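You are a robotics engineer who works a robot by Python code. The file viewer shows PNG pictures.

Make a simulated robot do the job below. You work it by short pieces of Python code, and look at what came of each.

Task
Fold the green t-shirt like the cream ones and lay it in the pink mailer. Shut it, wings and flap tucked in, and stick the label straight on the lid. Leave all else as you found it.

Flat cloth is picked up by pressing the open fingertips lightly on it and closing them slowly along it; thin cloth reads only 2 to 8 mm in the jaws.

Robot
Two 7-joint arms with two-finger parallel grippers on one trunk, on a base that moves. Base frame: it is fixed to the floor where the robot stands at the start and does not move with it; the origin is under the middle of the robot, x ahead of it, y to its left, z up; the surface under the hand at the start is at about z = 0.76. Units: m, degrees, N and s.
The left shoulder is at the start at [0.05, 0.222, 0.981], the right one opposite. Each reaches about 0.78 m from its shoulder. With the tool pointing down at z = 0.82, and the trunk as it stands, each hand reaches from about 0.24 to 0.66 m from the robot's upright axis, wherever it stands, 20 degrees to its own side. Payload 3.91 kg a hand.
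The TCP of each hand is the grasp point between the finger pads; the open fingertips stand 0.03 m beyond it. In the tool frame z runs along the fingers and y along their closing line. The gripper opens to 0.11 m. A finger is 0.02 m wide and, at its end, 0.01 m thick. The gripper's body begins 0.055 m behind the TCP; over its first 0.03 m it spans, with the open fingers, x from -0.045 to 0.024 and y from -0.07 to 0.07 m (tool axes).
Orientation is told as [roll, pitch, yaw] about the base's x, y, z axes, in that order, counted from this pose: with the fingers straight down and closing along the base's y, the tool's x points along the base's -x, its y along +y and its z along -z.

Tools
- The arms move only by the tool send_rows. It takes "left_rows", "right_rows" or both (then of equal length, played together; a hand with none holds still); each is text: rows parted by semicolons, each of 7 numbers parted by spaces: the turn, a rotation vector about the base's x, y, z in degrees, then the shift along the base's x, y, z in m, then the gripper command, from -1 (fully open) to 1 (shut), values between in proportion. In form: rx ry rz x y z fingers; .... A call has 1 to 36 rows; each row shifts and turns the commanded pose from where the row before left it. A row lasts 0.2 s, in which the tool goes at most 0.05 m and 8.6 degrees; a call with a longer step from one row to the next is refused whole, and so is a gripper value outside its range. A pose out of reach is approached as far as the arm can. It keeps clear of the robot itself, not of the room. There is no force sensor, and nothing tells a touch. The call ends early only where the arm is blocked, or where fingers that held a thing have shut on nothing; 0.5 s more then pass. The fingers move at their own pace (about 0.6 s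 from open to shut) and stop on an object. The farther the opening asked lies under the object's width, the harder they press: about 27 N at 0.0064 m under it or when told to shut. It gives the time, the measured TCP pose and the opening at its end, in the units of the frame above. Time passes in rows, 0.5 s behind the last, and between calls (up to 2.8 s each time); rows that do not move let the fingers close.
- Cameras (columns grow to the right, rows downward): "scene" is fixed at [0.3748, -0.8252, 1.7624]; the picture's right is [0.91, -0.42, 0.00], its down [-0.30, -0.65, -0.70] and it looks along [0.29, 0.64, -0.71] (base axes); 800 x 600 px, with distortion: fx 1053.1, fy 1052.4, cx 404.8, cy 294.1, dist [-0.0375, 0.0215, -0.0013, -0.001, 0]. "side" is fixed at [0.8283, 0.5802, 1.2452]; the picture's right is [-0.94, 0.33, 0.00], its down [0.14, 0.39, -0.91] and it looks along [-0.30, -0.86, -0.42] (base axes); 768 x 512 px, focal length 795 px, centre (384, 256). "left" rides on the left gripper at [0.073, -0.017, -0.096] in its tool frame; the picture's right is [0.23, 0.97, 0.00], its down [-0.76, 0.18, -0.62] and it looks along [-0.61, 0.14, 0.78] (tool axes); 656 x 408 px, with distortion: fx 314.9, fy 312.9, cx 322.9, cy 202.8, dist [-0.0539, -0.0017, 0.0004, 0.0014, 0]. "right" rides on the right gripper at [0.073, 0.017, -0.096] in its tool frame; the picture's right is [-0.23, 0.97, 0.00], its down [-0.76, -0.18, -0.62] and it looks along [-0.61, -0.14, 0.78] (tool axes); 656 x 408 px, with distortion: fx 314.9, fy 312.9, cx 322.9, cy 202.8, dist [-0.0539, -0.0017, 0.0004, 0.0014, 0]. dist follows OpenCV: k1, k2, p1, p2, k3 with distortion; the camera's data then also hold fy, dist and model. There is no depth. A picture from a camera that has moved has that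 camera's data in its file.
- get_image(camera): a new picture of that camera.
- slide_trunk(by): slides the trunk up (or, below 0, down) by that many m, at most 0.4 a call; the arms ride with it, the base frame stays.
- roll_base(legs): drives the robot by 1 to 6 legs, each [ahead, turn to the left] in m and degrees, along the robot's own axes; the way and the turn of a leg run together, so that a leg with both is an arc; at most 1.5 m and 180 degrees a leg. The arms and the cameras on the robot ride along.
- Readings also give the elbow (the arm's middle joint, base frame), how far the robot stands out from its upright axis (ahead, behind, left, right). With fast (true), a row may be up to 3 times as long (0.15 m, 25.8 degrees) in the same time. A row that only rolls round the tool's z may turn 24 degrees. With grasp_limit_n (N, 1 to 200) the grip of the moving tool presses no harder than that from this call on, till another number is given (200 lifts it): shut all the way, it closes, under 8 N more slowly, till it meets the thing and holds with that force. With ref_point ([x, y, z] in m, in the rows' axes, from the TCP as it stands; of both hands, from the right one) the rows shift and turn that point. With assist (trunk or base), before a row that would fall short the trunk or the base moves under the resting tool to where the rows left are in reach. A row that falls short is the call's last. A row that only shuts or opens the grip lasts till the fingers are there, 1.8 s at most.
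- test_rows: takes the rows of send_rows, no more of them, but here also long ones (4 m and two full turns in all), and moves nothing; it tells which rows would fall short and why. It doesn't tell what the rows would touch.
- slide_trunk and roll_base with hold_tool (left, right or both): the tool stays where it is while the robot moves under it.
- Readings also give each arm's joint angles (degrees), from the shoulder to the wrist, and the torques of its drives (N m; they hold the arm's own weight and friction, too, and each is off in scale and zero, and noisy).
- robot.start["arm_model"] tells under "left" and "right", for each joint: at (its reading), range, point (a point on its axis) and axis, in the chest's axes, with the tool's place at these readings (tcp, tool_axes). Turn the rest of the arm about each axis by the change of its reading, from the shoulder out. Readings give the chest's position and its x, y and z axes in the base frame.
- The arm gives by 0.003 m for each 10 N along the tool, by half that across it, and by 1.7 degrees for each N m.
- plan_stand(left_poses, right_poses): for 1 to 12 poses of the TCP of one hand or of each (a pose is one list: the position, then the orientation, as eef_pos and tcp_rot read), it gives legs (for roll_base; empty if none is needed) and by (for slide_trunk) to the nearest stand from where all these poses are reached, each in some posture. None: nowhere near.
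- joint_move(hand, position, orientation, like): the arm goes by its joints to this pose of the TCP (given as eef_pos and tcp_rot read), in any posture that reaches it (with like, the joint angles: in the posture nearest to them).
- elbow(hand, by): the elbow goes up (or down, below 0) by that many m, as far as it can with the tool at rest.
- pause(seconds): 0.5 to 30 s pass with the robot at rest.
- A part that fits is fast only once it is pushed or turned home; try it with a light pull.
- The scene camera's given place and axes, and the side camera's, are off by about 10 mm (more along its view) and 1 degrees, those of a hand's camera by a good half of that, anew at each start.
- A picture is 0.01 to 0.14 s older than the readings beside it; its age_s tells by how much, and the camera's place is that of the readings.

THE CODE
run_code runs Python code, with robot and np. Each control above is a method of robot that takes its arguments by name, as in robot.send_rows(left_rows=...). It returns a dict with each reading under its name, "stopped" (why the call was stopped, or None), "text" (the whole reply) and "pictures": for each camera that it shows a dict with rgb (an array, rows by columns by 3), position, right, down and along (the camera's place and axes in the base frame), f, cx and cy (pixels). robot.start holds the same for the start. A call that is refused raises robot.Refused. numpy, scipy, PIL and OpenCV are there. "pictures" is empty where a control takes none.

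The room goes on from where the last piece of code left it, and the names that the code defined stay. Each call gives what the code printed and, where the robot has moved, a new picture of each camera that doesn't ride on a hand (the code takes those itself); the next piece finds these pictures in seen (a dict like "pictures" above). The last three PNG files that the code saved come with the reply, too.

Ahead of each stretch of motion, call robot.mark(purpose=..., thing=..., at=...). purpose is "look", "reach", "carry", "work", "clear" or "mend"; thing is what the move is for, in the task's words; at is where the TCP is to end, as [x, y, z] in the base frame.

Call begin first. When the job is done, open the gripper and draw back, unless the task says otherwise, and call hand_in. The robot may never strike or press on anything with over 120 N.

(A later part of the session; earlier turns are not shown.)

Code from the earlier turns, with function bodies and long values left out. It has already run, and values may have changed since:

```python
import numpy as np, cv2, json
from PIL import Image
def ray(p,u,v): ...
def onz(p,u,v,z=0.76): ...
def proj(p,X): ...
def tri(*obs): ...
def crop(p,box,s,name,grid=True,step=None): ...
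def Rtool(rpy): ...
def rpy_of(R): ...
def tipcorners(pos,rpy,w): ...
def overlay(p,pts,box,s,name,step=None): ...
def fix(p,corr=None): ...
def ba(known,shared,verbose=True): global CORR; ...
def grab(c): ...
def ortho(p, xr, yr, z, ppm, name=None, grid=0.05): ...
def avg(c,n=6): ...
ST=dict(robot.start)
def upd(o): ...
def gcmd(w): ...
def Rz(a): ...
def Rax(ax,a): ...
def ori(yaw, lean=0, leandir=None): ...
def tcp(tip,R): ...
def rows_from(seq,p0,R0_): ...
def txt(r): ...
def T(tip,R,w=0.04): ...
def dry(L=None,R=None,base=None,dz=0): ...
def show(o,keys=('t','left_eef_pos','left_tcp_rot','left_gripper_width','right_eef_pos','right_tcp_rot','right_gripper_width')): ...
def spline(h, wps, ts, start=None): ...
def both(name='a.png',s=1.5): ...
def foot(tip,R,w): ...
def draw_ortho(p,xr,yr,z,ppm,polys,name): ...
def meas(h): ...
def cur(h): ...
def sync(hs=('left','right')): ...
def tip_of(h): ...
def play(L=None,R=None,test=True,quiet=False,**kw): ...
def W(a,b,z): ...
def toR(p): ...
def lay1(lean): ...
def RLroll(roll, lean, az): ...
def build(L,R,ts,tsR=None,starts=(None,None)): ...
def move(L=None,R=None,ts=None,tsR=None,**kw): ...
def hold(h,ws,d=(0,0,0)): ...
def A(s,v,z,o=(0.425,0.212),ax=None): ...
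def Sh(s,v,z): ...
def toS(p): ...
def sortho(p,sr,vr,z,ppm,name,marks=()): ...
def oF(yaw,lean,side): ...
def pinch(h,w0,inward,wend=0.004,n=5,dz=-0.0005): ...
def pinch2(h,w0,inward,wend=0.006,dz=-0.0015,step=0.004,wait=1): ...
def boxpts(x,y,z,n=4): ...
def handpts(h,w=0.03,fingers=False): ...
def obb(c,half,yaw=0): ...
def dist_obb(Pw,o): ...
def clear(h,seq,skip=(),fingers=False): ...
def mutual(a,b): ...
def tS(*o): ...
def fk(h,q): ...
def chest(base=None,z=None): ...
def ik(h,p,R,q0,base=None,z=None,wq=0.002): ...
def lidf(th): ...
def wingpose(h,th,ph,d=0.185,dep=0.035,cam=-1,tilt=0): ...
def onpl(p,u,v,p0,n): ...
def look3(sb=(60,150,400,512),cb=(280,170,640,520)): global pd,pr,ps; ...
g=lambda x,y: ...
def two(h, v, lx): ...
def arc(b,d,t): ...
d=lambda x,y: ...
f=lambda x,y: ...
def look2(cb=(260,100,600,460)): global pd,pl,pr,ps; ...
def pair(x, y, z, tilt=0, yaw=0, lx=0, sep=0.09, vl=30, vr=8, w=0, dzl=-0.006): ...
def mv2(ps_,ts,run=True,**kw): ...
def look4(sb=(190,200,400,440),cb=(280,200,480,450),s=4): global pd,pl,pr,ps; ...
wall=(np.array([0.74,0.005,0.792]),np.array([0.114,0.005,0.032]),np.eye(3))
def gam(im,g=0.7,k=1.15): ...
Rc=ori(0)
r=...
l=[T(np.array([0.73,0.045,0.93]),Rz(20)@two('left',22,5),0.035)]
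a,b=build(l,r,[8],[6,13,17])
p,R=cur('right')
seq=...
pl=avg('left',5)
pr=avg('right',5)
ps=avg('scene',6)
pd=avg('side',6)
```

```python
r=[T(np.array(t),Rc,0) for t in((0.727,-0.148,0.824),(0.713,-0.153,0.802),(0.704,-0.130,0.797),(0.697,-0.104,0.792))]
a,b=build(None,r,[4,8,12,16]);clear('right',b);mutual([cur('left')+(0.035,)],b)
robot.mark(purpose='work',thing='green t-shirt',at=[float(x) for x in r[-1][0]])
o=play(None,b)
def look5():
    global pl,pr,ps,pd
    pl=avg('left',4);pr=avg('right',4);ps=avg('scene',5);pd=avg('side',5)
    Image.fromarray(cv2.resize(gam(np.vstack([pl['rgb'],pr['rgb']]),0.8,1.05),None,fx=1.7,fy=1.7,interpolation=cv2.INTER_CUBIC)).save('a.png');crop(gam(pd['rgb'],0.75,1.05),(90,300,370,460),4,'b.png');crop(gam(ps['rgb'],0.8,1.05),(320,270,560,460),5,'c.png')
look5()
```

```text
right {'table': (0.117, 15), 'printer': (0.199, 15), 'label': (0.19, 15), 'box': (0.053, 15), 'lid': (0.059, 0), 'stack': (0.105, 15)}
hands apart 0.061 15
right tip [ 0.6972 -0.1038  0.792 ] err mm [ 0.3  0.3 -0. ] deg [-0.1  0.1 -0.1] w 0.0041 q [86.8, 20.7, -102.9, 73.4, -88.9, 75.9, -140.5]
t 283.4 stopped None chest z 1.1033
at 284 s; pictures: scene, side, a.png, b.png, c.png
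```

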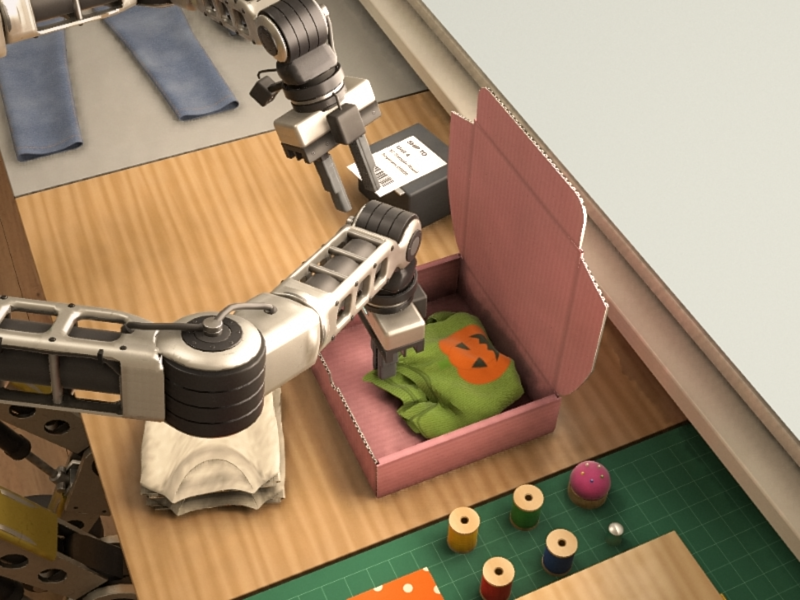

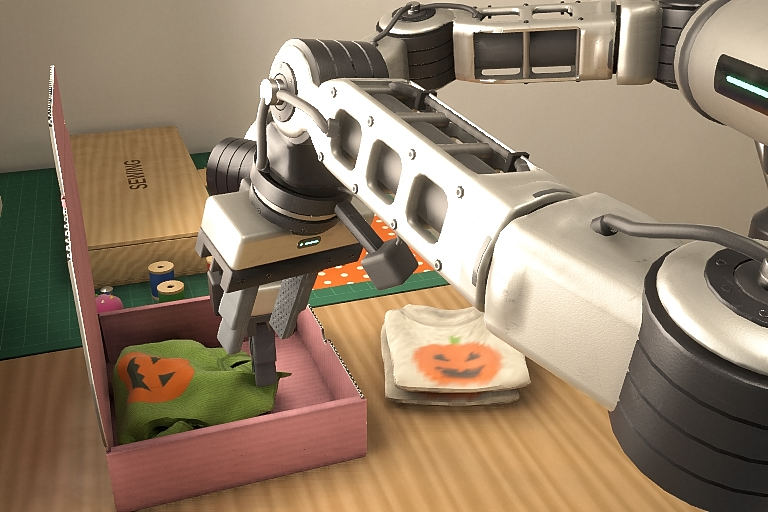

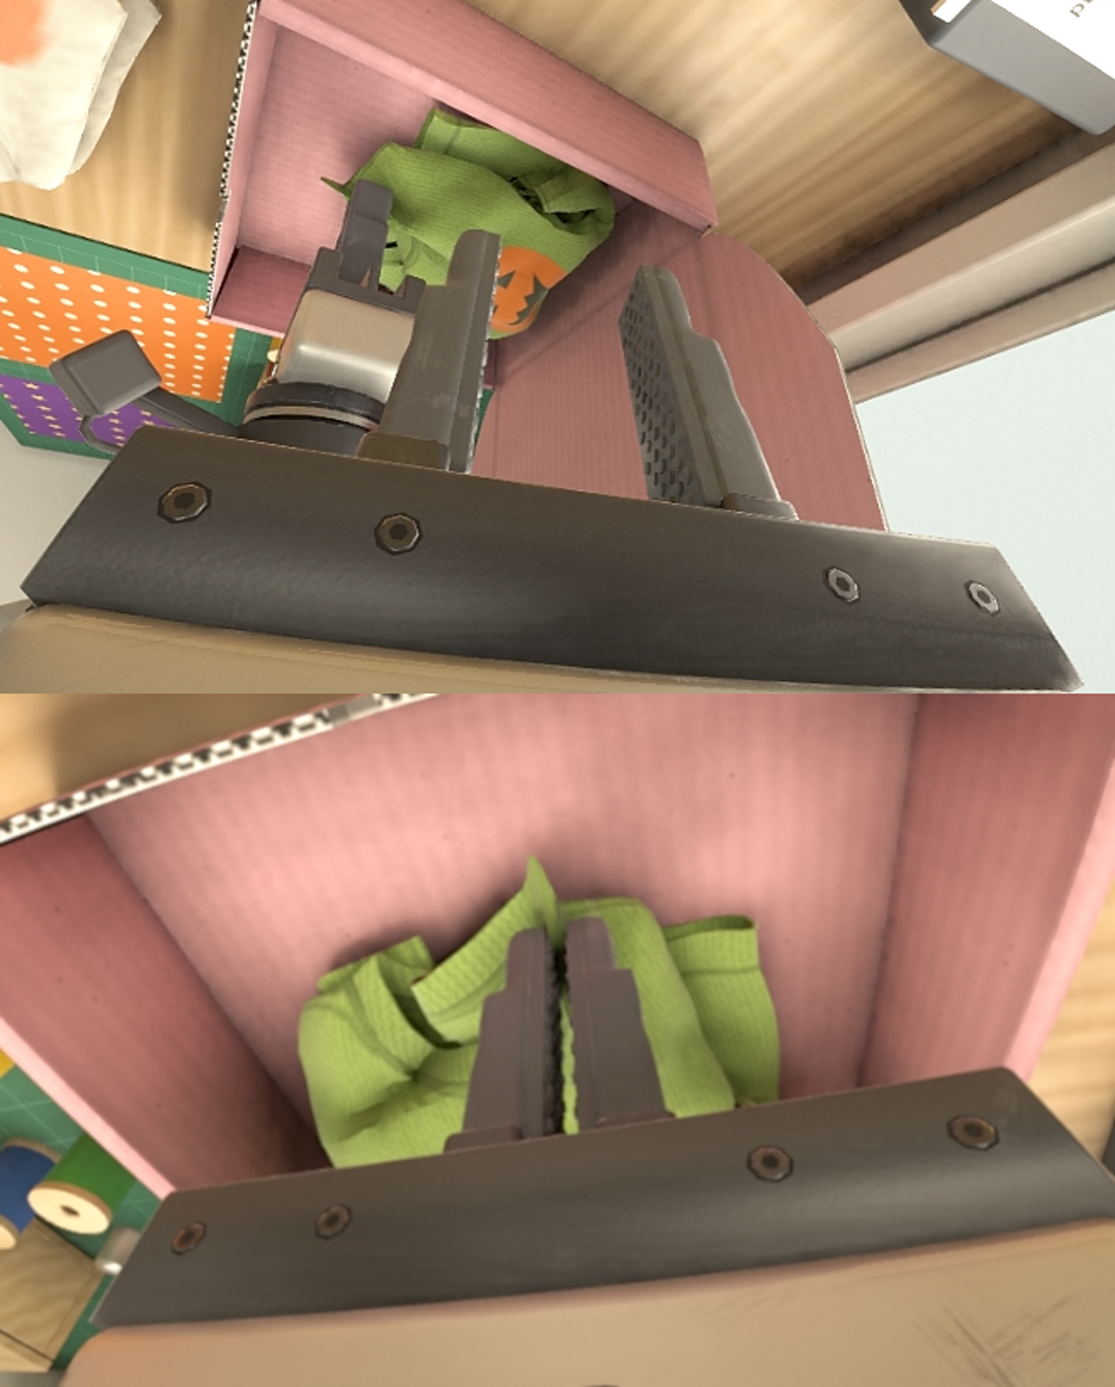

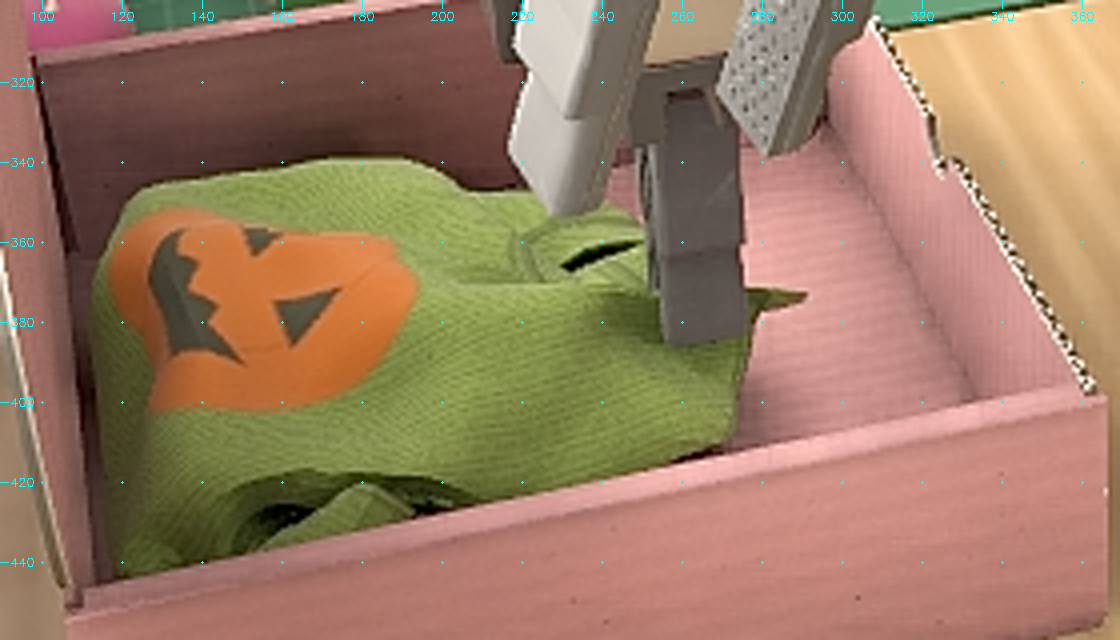

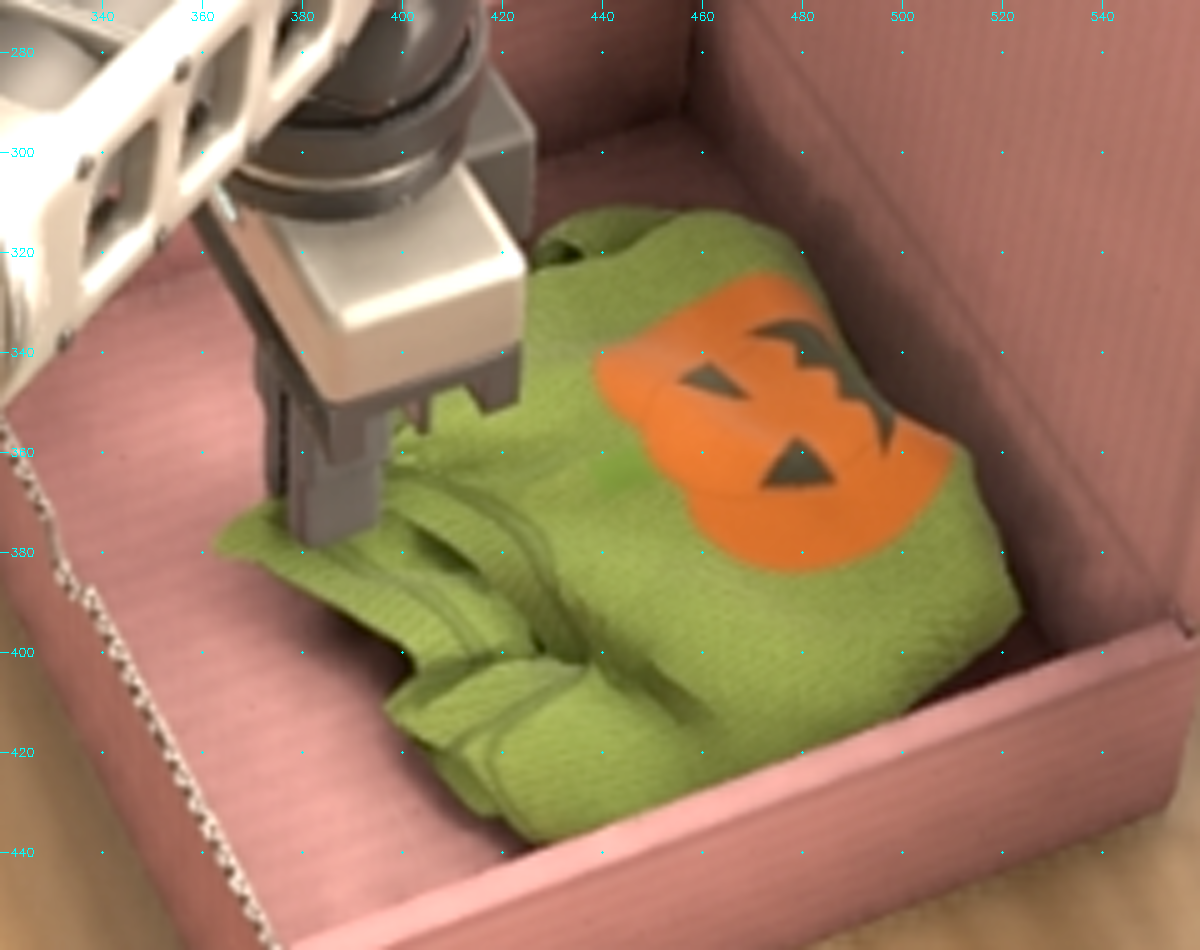

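```python
r=[T(np.array([0.690,-0.090,0.786]),Rc,0),T(np.array([0.686,-0.088,0.773]),Rc,0),T(np.array([0.686,-0.088,0.773]),Rc,0.024),T(np.array([0.688,-0.092,0.81]),Rc,0.03),T(np.array([0.72,-0.15,0.885]),Rc,0.034)]
a,b=build(None,r,[3,5,7,10,15]);clear('right',b);mutual([cur('left')+(0.035,)],b)
robot.mark(purpose='work',thing='green t-shirt',at=[float(x) for x in r[1][0]])
o=play(None,b);look5()
ims=[]
for p in(ps,pl,pd,pr):
    q=dict(p);q['rgb']=gam(p['rgb']);ortho(q,(0.62,0.87),(-0.25,0.02),0.775,2400,'t.png');ims.append(np.array(Image.open('t.png')))
Image.fromarray(np.vstack([np.hstack(ims[:2]),np.hstack(ims[2:])])).save('a.png');Image.open('b.png').save('b.png');Image.open('c.png').save('c.png')
```

```text
right {'table': (0.098, 4), 'printer': (0.19, 4), 'label': (0.178, 4), 'box': (0.034, 4), 'lid': (0.081, 14), 'stack': (0.084, 4)}
hands apart 0.047 8
right tip [ 0.7201 -0.1497  0.8853] err mm [0.2 0.3 0.3] deg [0.  0.2 0. ] w 0.0342 q [95.6, 23.3, -99.5, 67.5, -82.3, 85.4, -149.9]
t 287.1 stopped None chest z 1.1024
at 287 s; pictures: scene, side, a.png, b.png, c.png
```

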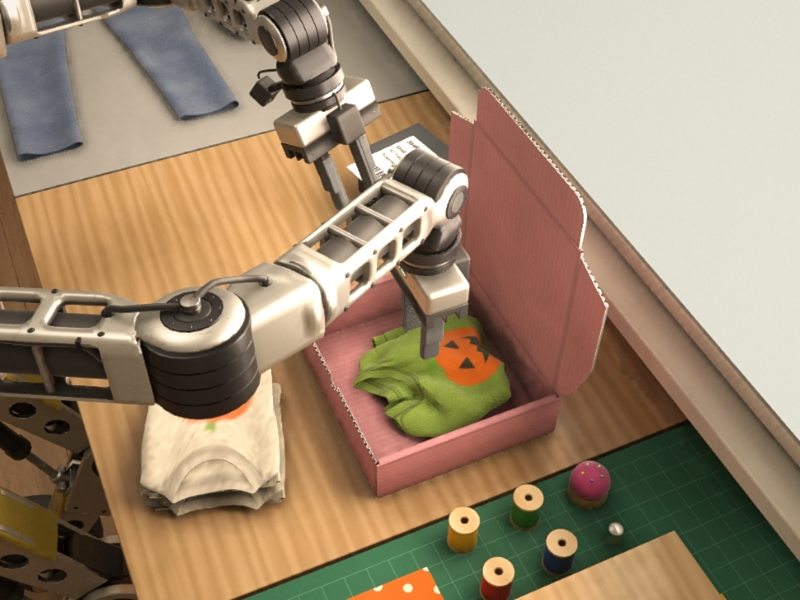

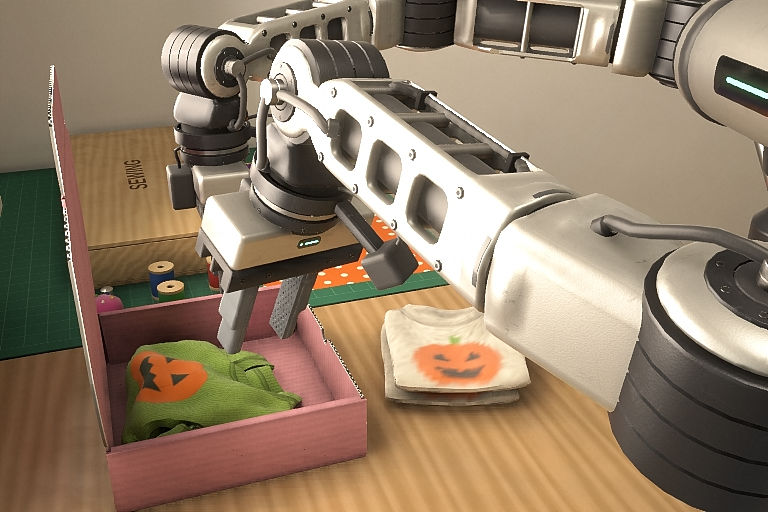

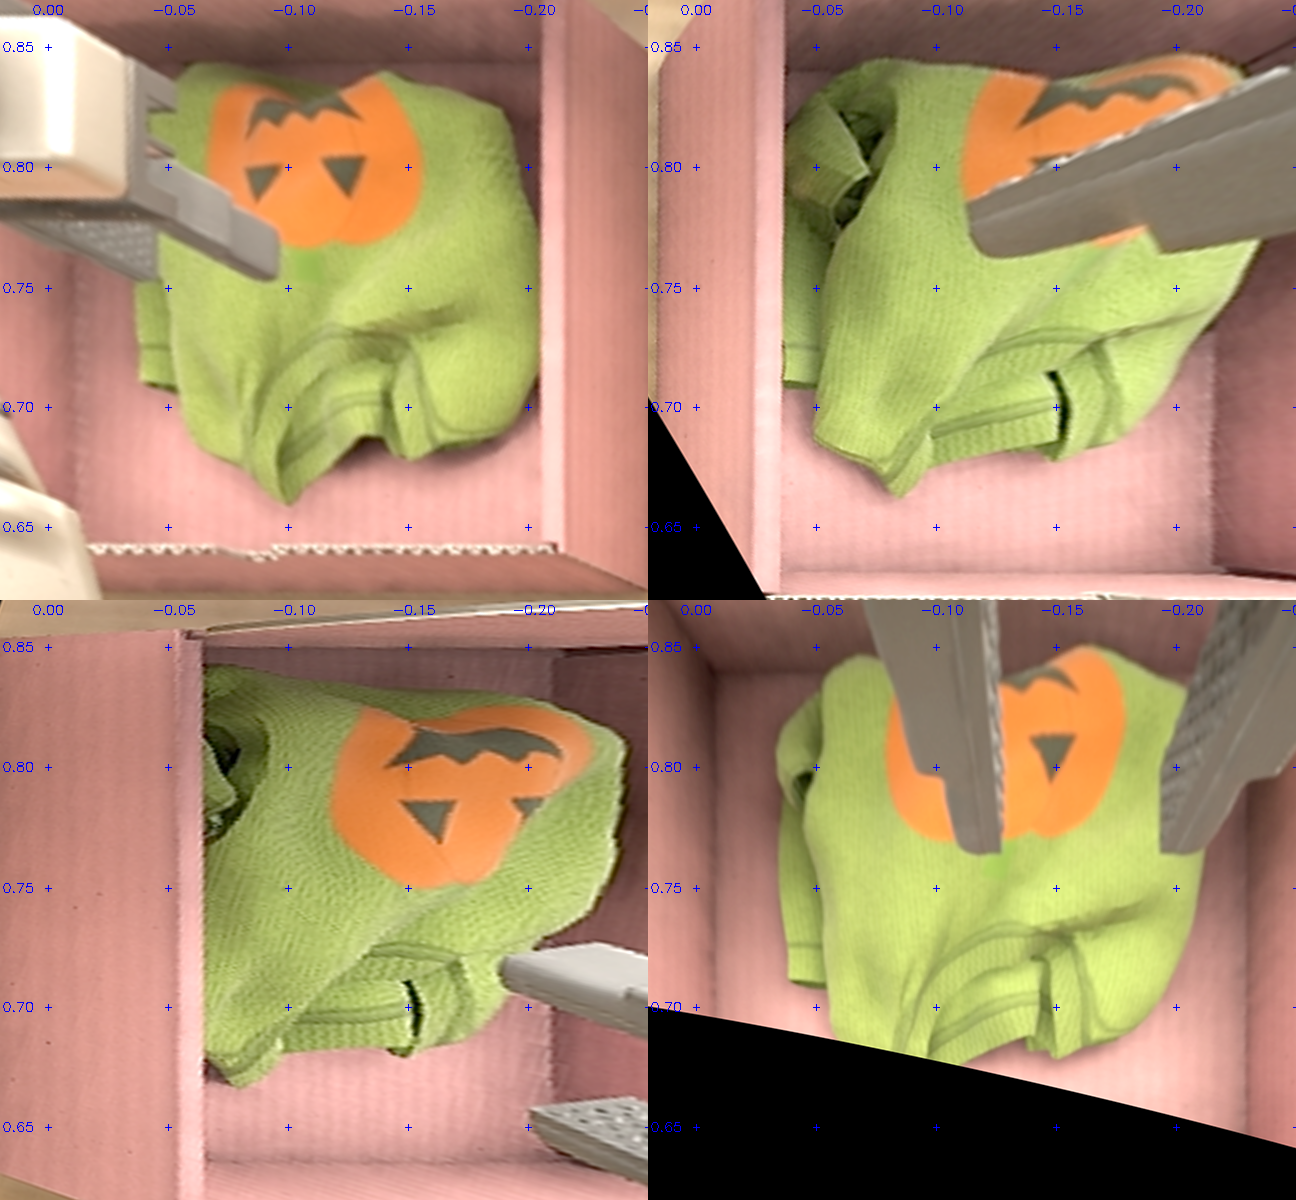

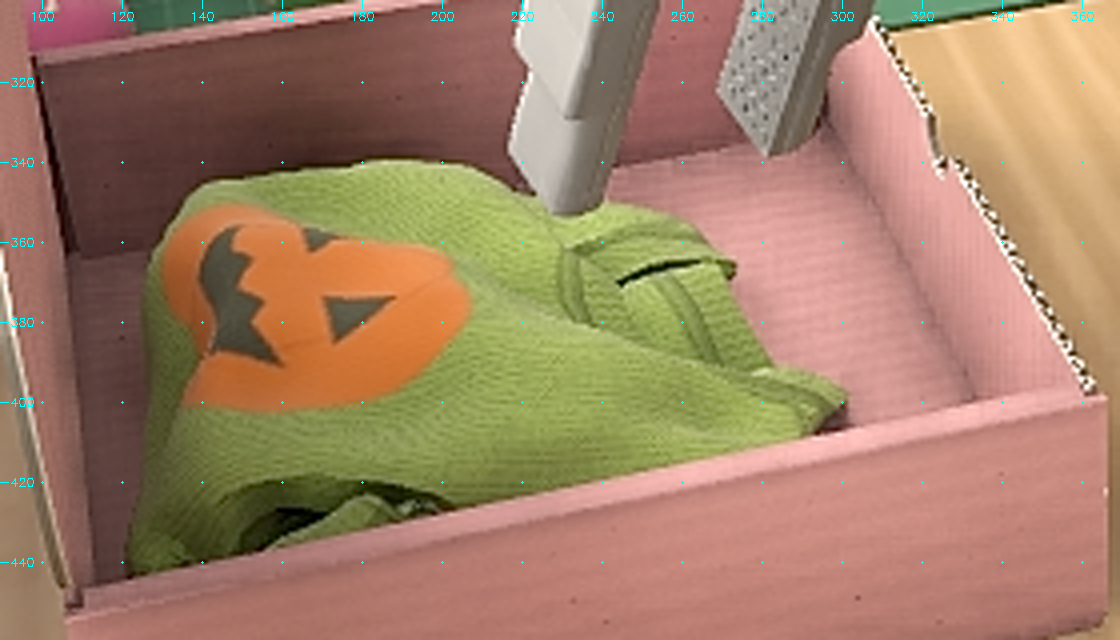

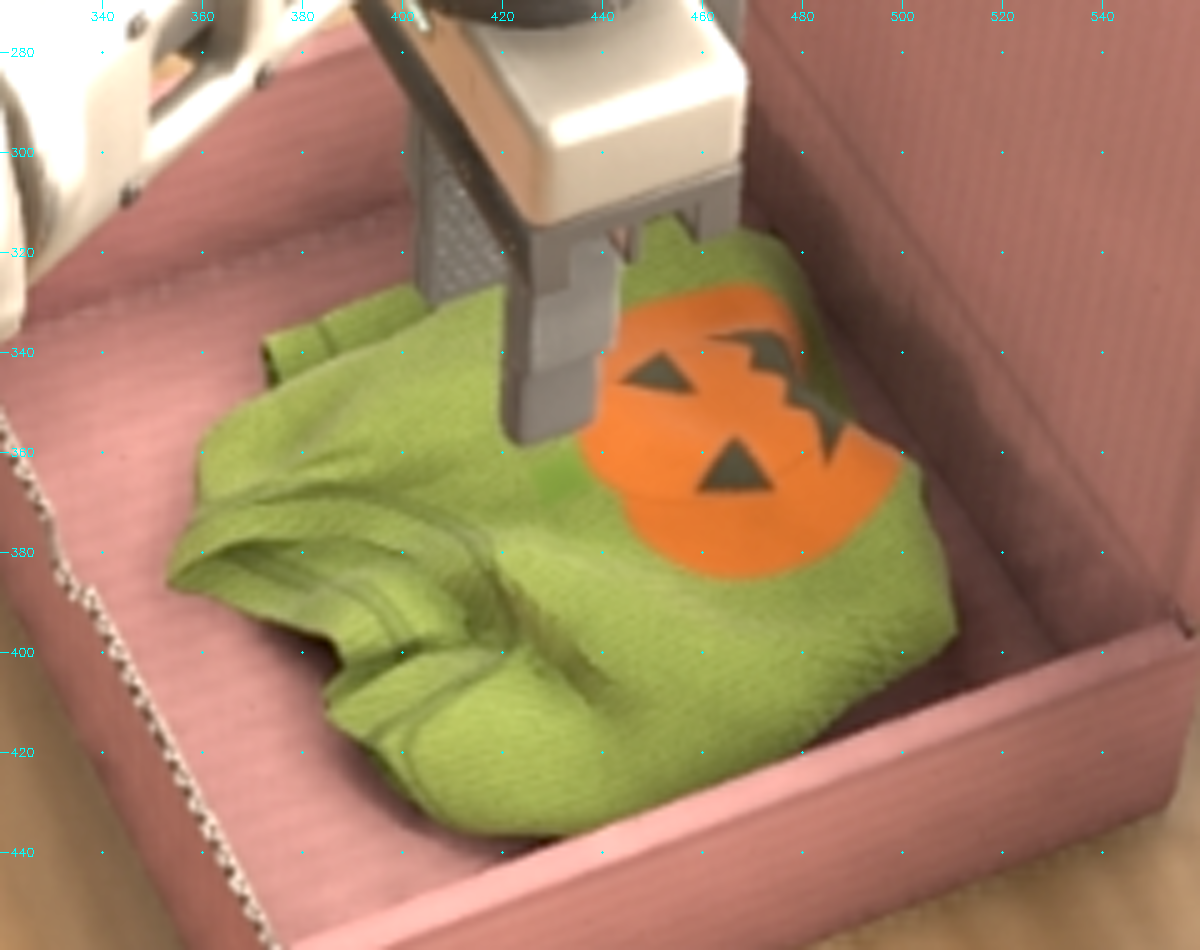

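```python
La35,Ra35,Sa35,Da35=pl,pr,ps,pd
crop(gam(pr['rgb'],0.85,1.0),(220,0,500,230),4,'a.png');crop(gam(pl['rgb'],0.7),(170,50,380,215),5,'b.png')
print('neck R',tri((ps,385,412),(pd,273,368)))
print('neck L',tri((ps,353,385),(pd,301,400)))
print('eye R apex',tri((ps,466.5,357),(pd,165,357)),'eye L',tri((ps,458.5,348),(pd,175,385)))
print('fold R corner',tri((ps,511,396),(pd,139,345)))
```

```text
neck R (array([ 0.6799, -0.1481,  0.7722]), [0.0002, 0.0002])
neck L (array([ 0.6638, -0.0906,  0.7645]), [0.0006, 0.0006])
eye R apex (array([ 0.7891, -0.1414,  0.813 ]), [0.002, 0.002]) eye L (array([ 0.7887, -0.1137,  0.7974]), [0.0025, 0.0025])
fold R corner (array([ 0.8138, -0.2032,  0.7973]), [0.0006, 0.0006])
at 287 s; pictures: a.png, b.png
```

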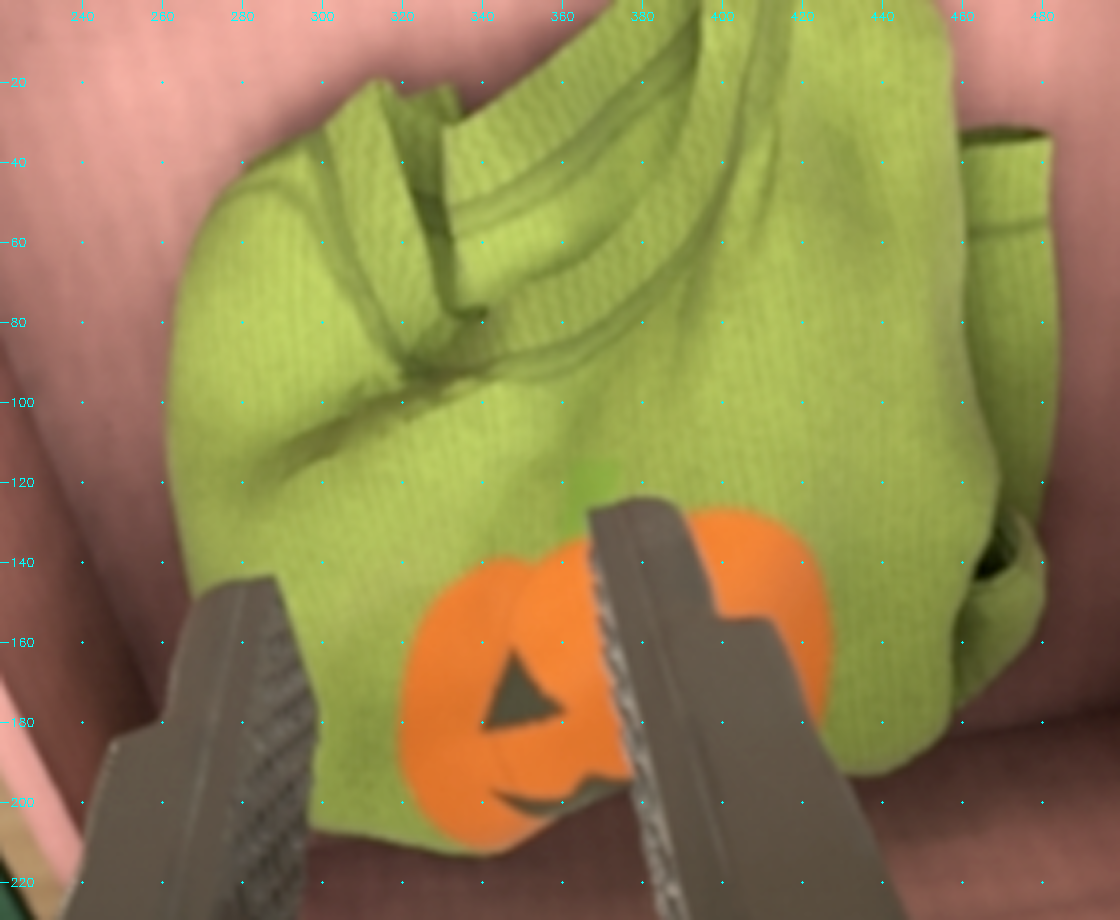

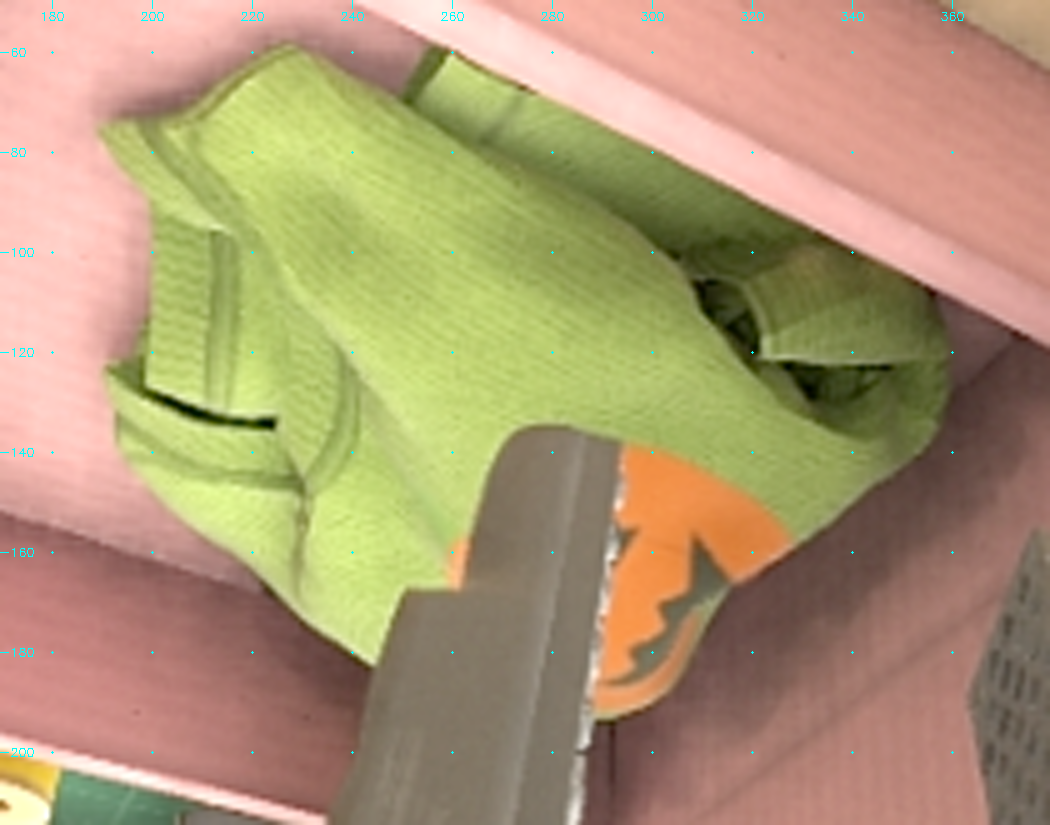

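```python
r=[T(np.array([0.697,-0.162,0.82]),Rc,0.028),T(np.array([0.695,-0.163,0.7685]),Rc,0.028)]
a,b=build(None,r,[4,8])
p=r[1][0];b+=[(p+[0,0.001,-0.001],Rc,0.020),(p+[0,0.003,-0.001],Rc,0.0125),(p+[0,0.003,-0.001],Rc,0),(p+[0,0.003,-0.001],Rc,0)]
clear('right',b)
robot.mark(purpose='work',thing='green t-shirt',at=[float(x) for x in p])
o=play(None,b)
if ST['right_gripper_width']>0.0015:
    o=move(None,[T(np.array([0.688,-0.167,0.777]),Rc,0),T(np.array([0.676,-0.179,0.776]),Rc,0)],[3,7])
look5()
```

```text
right {'table': (0.092, 8), 'printer': (0.244, 9), 'label': (0.239, 9), 'box': (0.028, 8), 'lid': (0.086, 0), 'stack': (0.087, 9)}
right tip [ 0.6962 -0.1599  0.7696] err mm [ 1.1 -0.1  2.1] deg [ 0.3 -0.1  0. ] w 0.0043 q [84.5, 26.6, -103.3, 71.5, -89.5, 73.3, -148.0]
t 290.4 stopped None chest z 1.1024
right tip [ 0.6766 -0.1789  0.7763] err mm [0.7 0.  0.3] deg [ 0.2  0.1 -0.1] w 0.0043 q [86.7, 31.8, -105.4, 77.9, -88.9, 72.6, -147.1]
t 292.2 stopped None chest z 1.1022
at 292 s; pictures: scene, side, a.png, b.png, c.png
```

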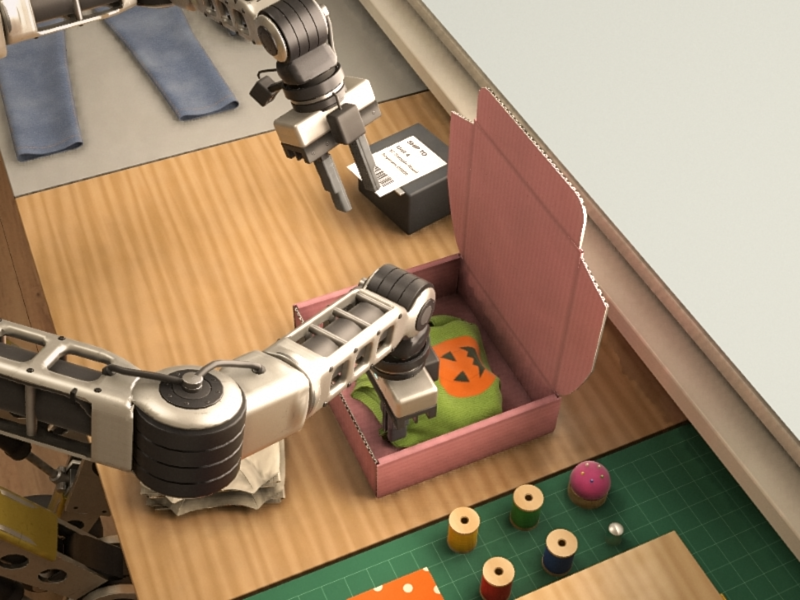

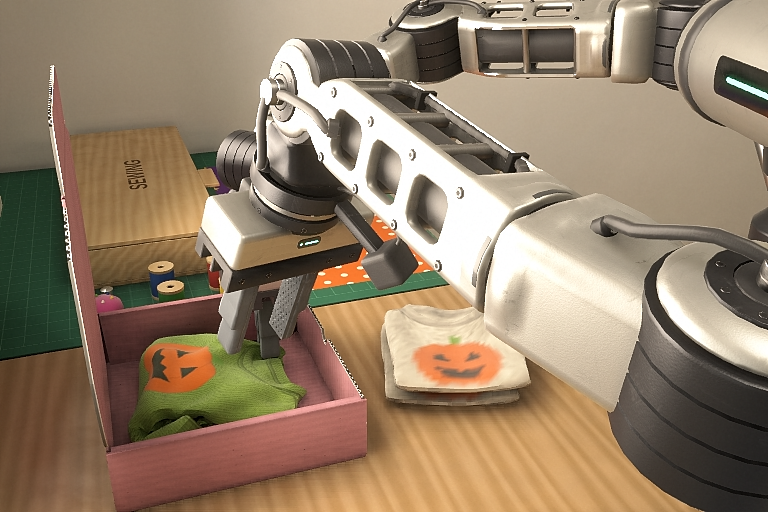

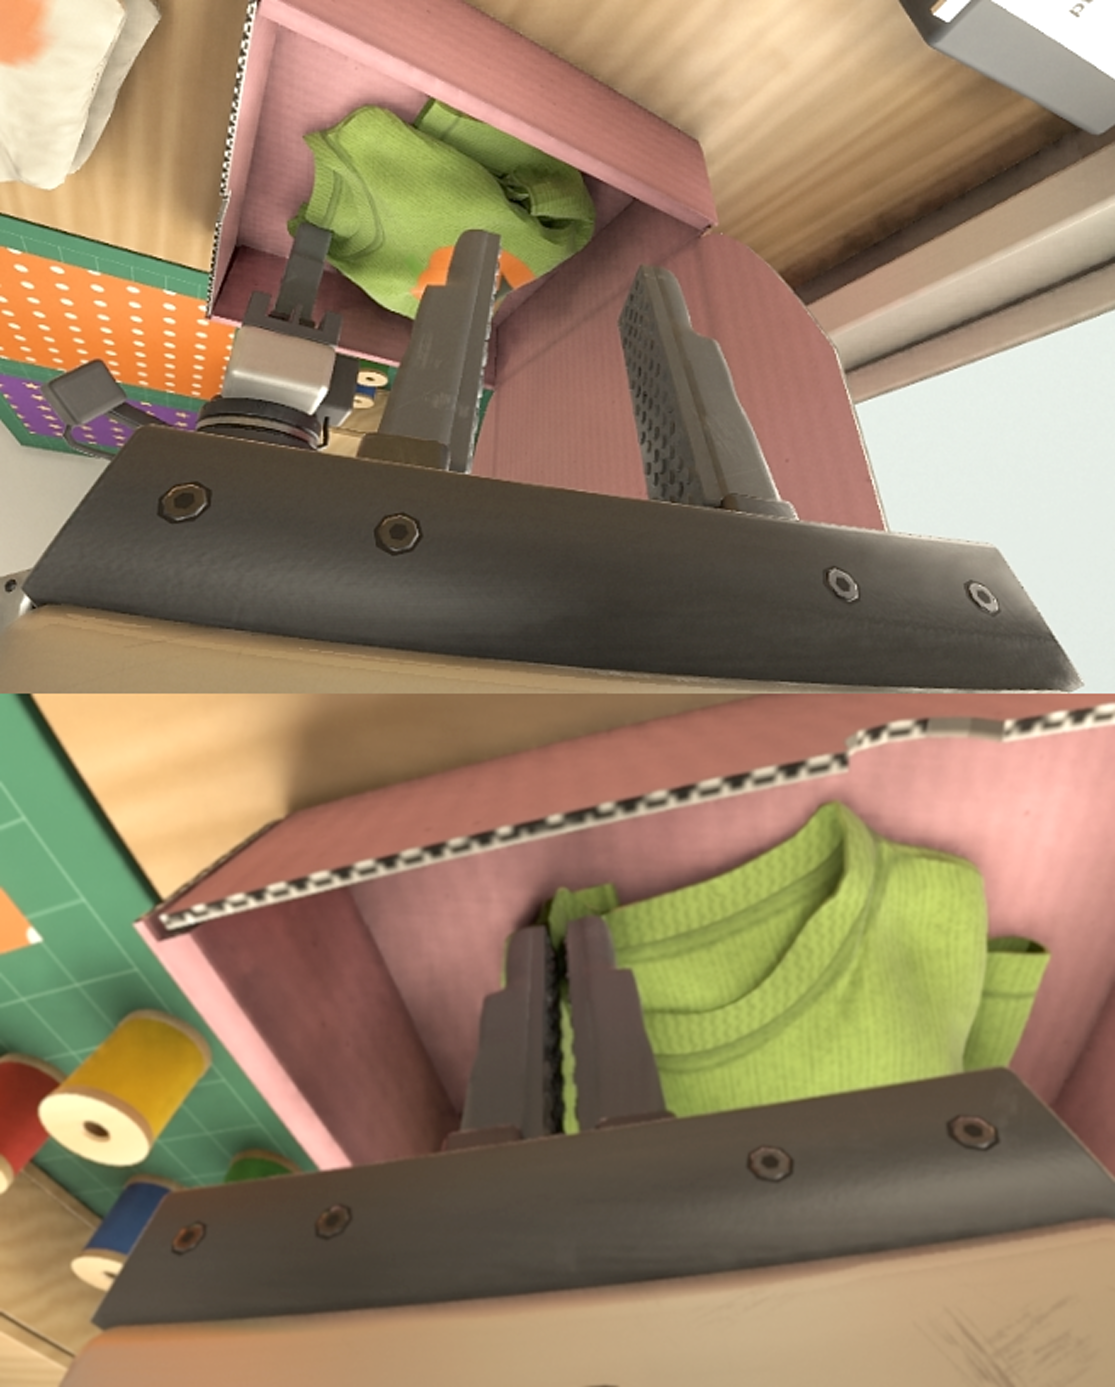

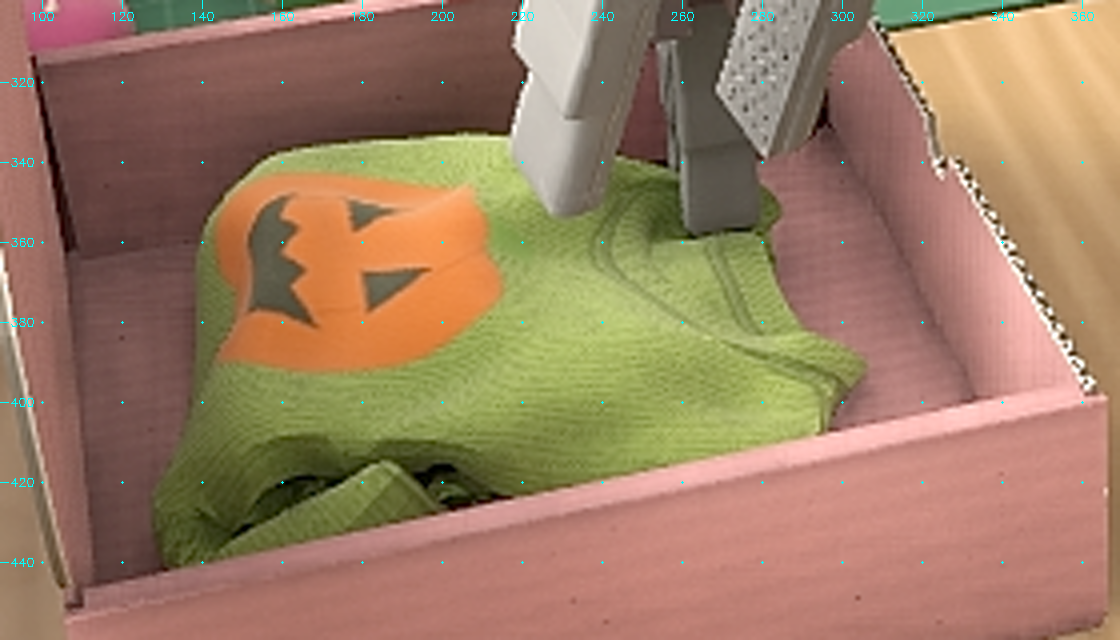

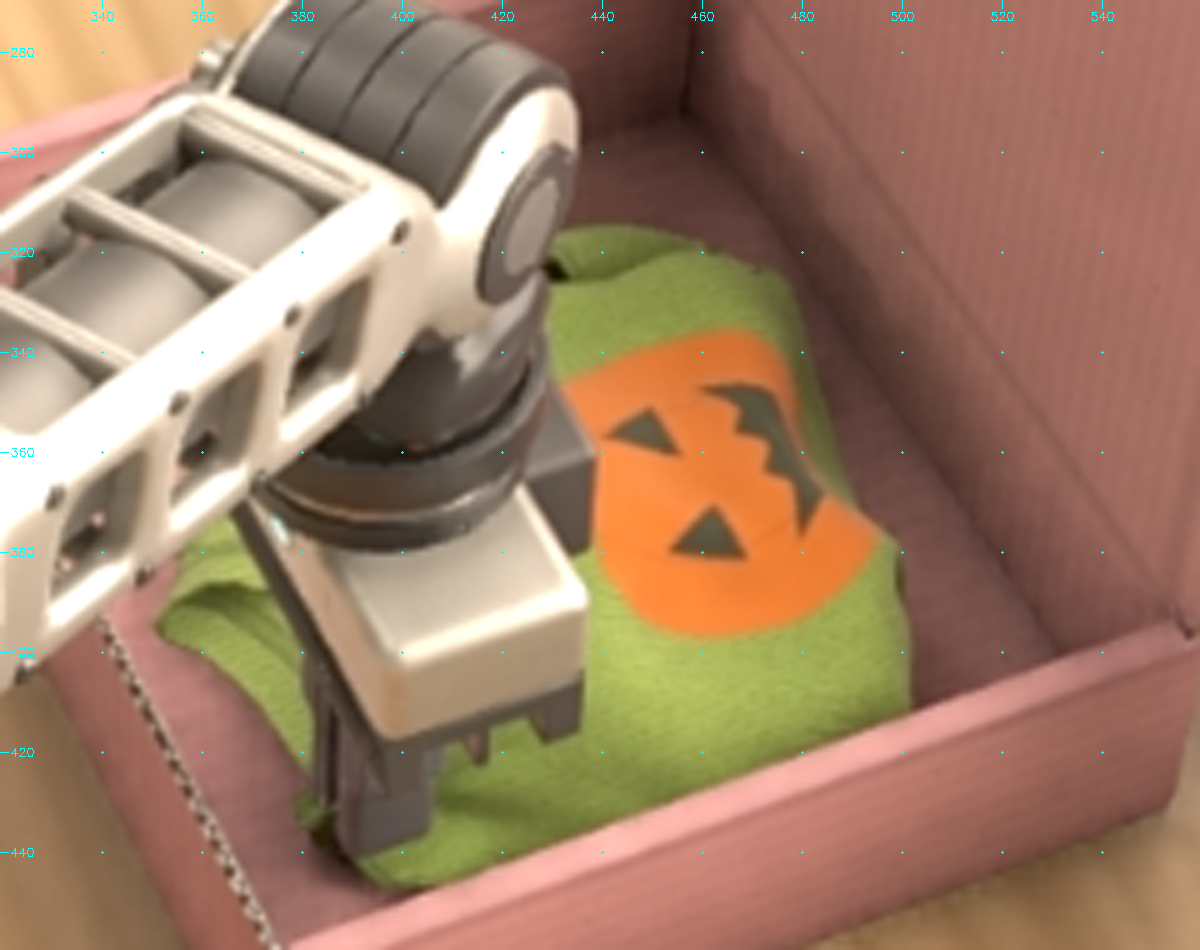

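```python
La36,Ra36,Sa36,Da36=pl,pr,ps,pd
h_=lambda x,y:(x/1.7-.2,y/1.7-.2); k_=lambda x,y:(x/1.7-.2,(y-694)/1.7-.2)
print('neck L',tri((ps,351,394.5),(pd,305.5,392),(pr,*k_(833,801)),(pl,*h_(306,134))))
print('seam/collar',tri((pr,*k_(886,842)),(pl,*h_(326,135))))
print('shoulder L',tri((pr,*k_(975,865)),(pl,*h_(362,109))))
print('hem corner',tri((pr,*k_(1047,952)),(pl,*h_(430,99))))
print('hem under chest',tri((pr,*k_(987,953)),(pl,*h_(414,124))))
print('flap corner',tri((pd,185,414),(pl,*h_(523,169))))
print('eye R',tri((ps,462,371),(pd,177,349.5)),'eye L',tri((ps,455,360.5),(pd,180,367.5)))
for uv in((128,432),(135,410)): print([onz(pd,*uv,z).round(3) for z in(0.767,0.785)])
ims=[]
for p in(ps,pl,pd,pr):
    q=dict(p);q['rgb']=gam(p['rgb']);ortho(q,(0.62,0.87),(-0.25,0.02),0.77,2400,'t.png');ims.append(np.array(Image.open('t.png')))
Image.fromarray(np.vstack([np.hstack(ims[:2]),np.hstack(ims[2:])])).save('a.png')
```

```text
neck L (array([ 0.6555, -0.1037,  0.7641]), [0.001, 0.0006, 0.001, 0.0002])
seam/collar (array([ 0.6656, -0.0929,  0.77  ]), [0.0002, 0.0002])
shoulder L (array([ 0.678 , -0.0668,  0.7684]), [0.0002, 0.0002])
hem corner (array([ 0.7074, -0.0404,  0.7719]), [0.001, 0.001])
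hem under chest (array([ 0.705 , -0.059 ,  0.7719]), [0.0001, 0.0001])
flap corner (array([ 0.7759, -0.0579,  0.786 ]), [0.013, 0.013])
eye R (array([ 0.7757, -0.1563,  0.8105]), [0.0019, 0.0019]) eye L (array([ 0.7774, -0.1334,  0.8029]), [0.0008, 0.0008])
[array([ 0.836, -0.093,  0.767]), array([ 0.836, -0.068,  0.785])]
[array([ 0.827, -0.127,  0.767]), array([ 0.827, -0.101,  0.785])]
at 292 s; pictures: t.png, a.png
```

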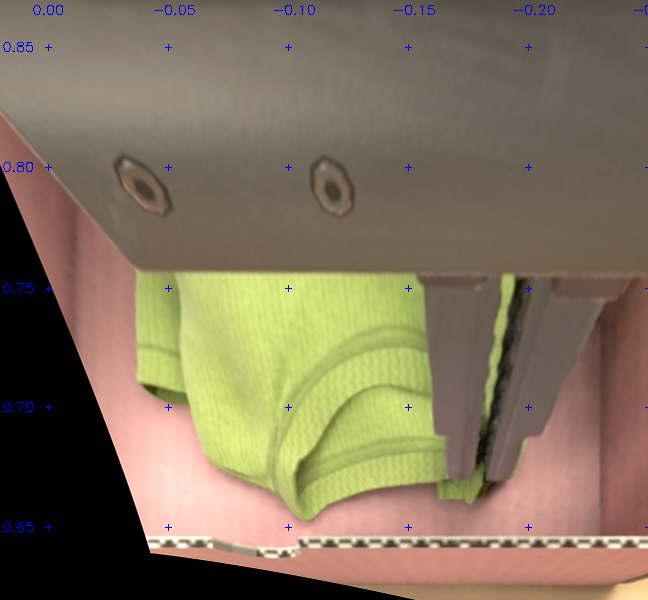

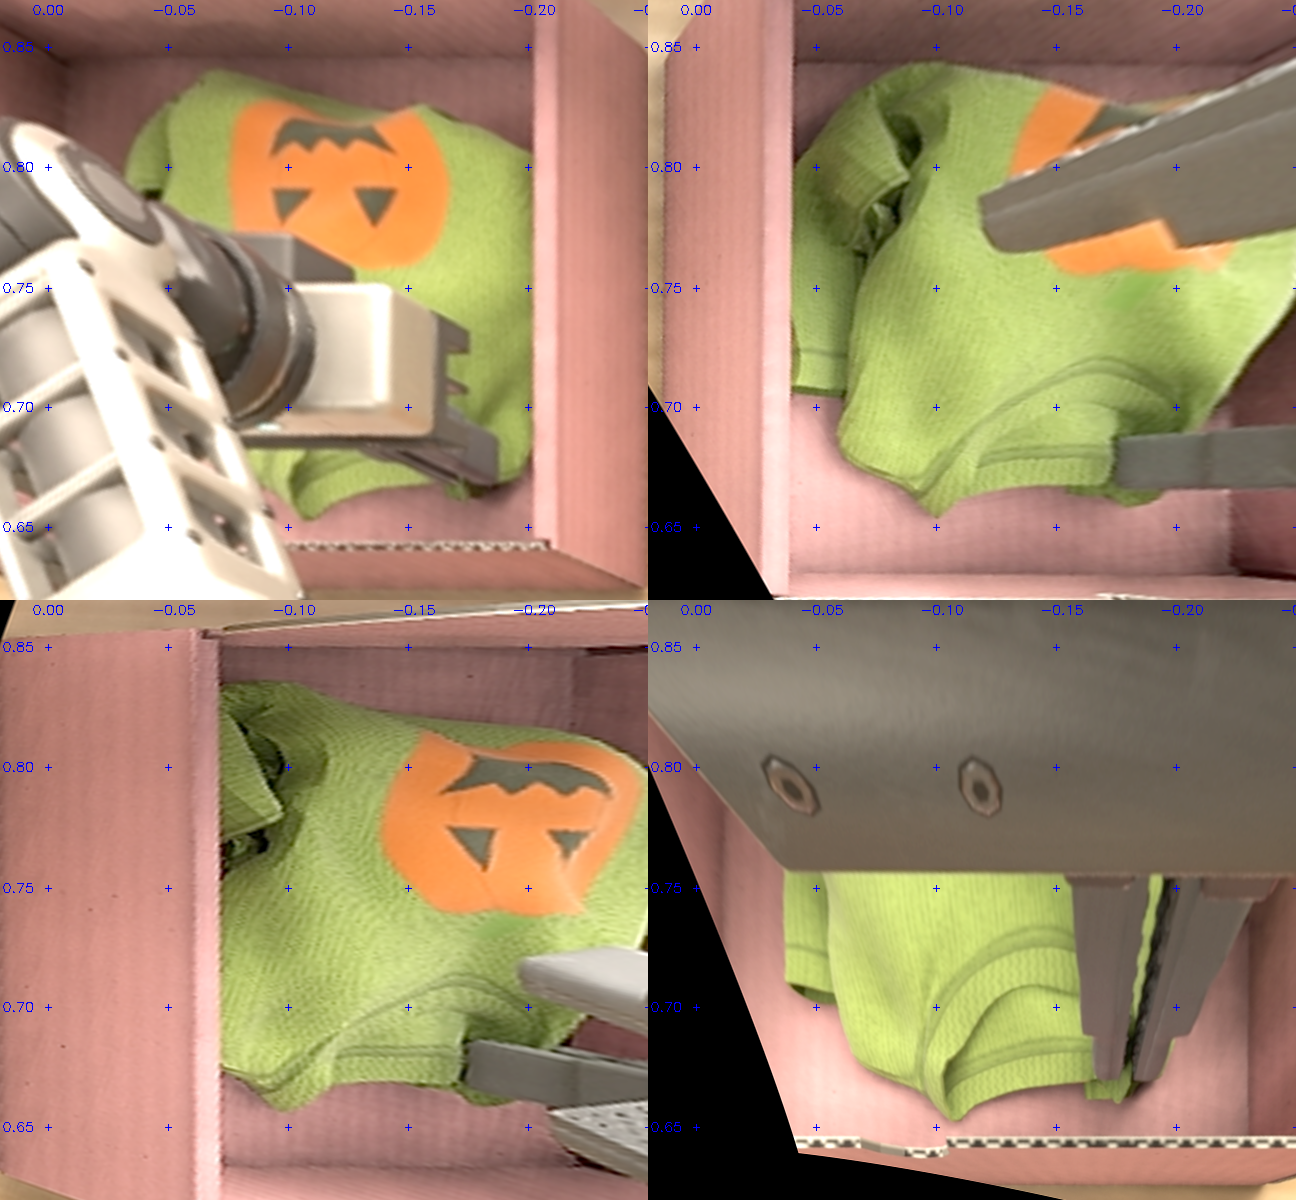

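```python
Rl=two('left',23,0)
l=[T(np.array([0.69,-0.03,0.86]),Rz(5)@two('left',24,2),0.03),T(np.array([0.677,-0.070,0.795]),Rl,0.03),T(np.array([0.676,-0.079,0.7675]),Rl,0.03)]
a,b=build(l,None,[5,9,12])
p=l[2][0];ux=np.array([1.,0,0])
a+=[(p+ux*0.004+[0,0,-0.0005],Rl,0.021),(p+ux*0.008+[0,0,-0.001],Rl,0.0125),(p+ux*0.009+[0,0,-0.001],Rl,0),(p+ux*0.009+[0,0,-0.001],Rl,0)]
clear('left',a);mutual(a,[cur('right')+(0.005,)])
walls={'front':(np.array([0.6285,-0.117,0.792]),np.array([0.002,0.127,0.032]),np.eye(3)),'leftw':wall,'rightw':(np.array([0.74,-0.2385,0.792]),np.array([0.114,0.005,0.032]),np.eye(3))}
def wclear(h,seq): print(h,{k:round(float(min(dist_obb(handpts(h,max(w,0.005),True)@Q.T+p,o) for p,Q,w in seq)),3) for k,o in walls.items()})
wclear('left',a);dry(a,None)
```

```text
left {'table': (0.068, 13), 'printer': (0.156, 4), 'label': (0.131, 14), 'box': (0.011, 13), 'lid': (0.07, 0), 'stack': (0.047, 11)}
hands apart 0.025 11
left {'front': 0.012, 'leftw': 0.021, 'rightw': 0.145}
every row is in reach
at 292 s; pictures: scene, side
```

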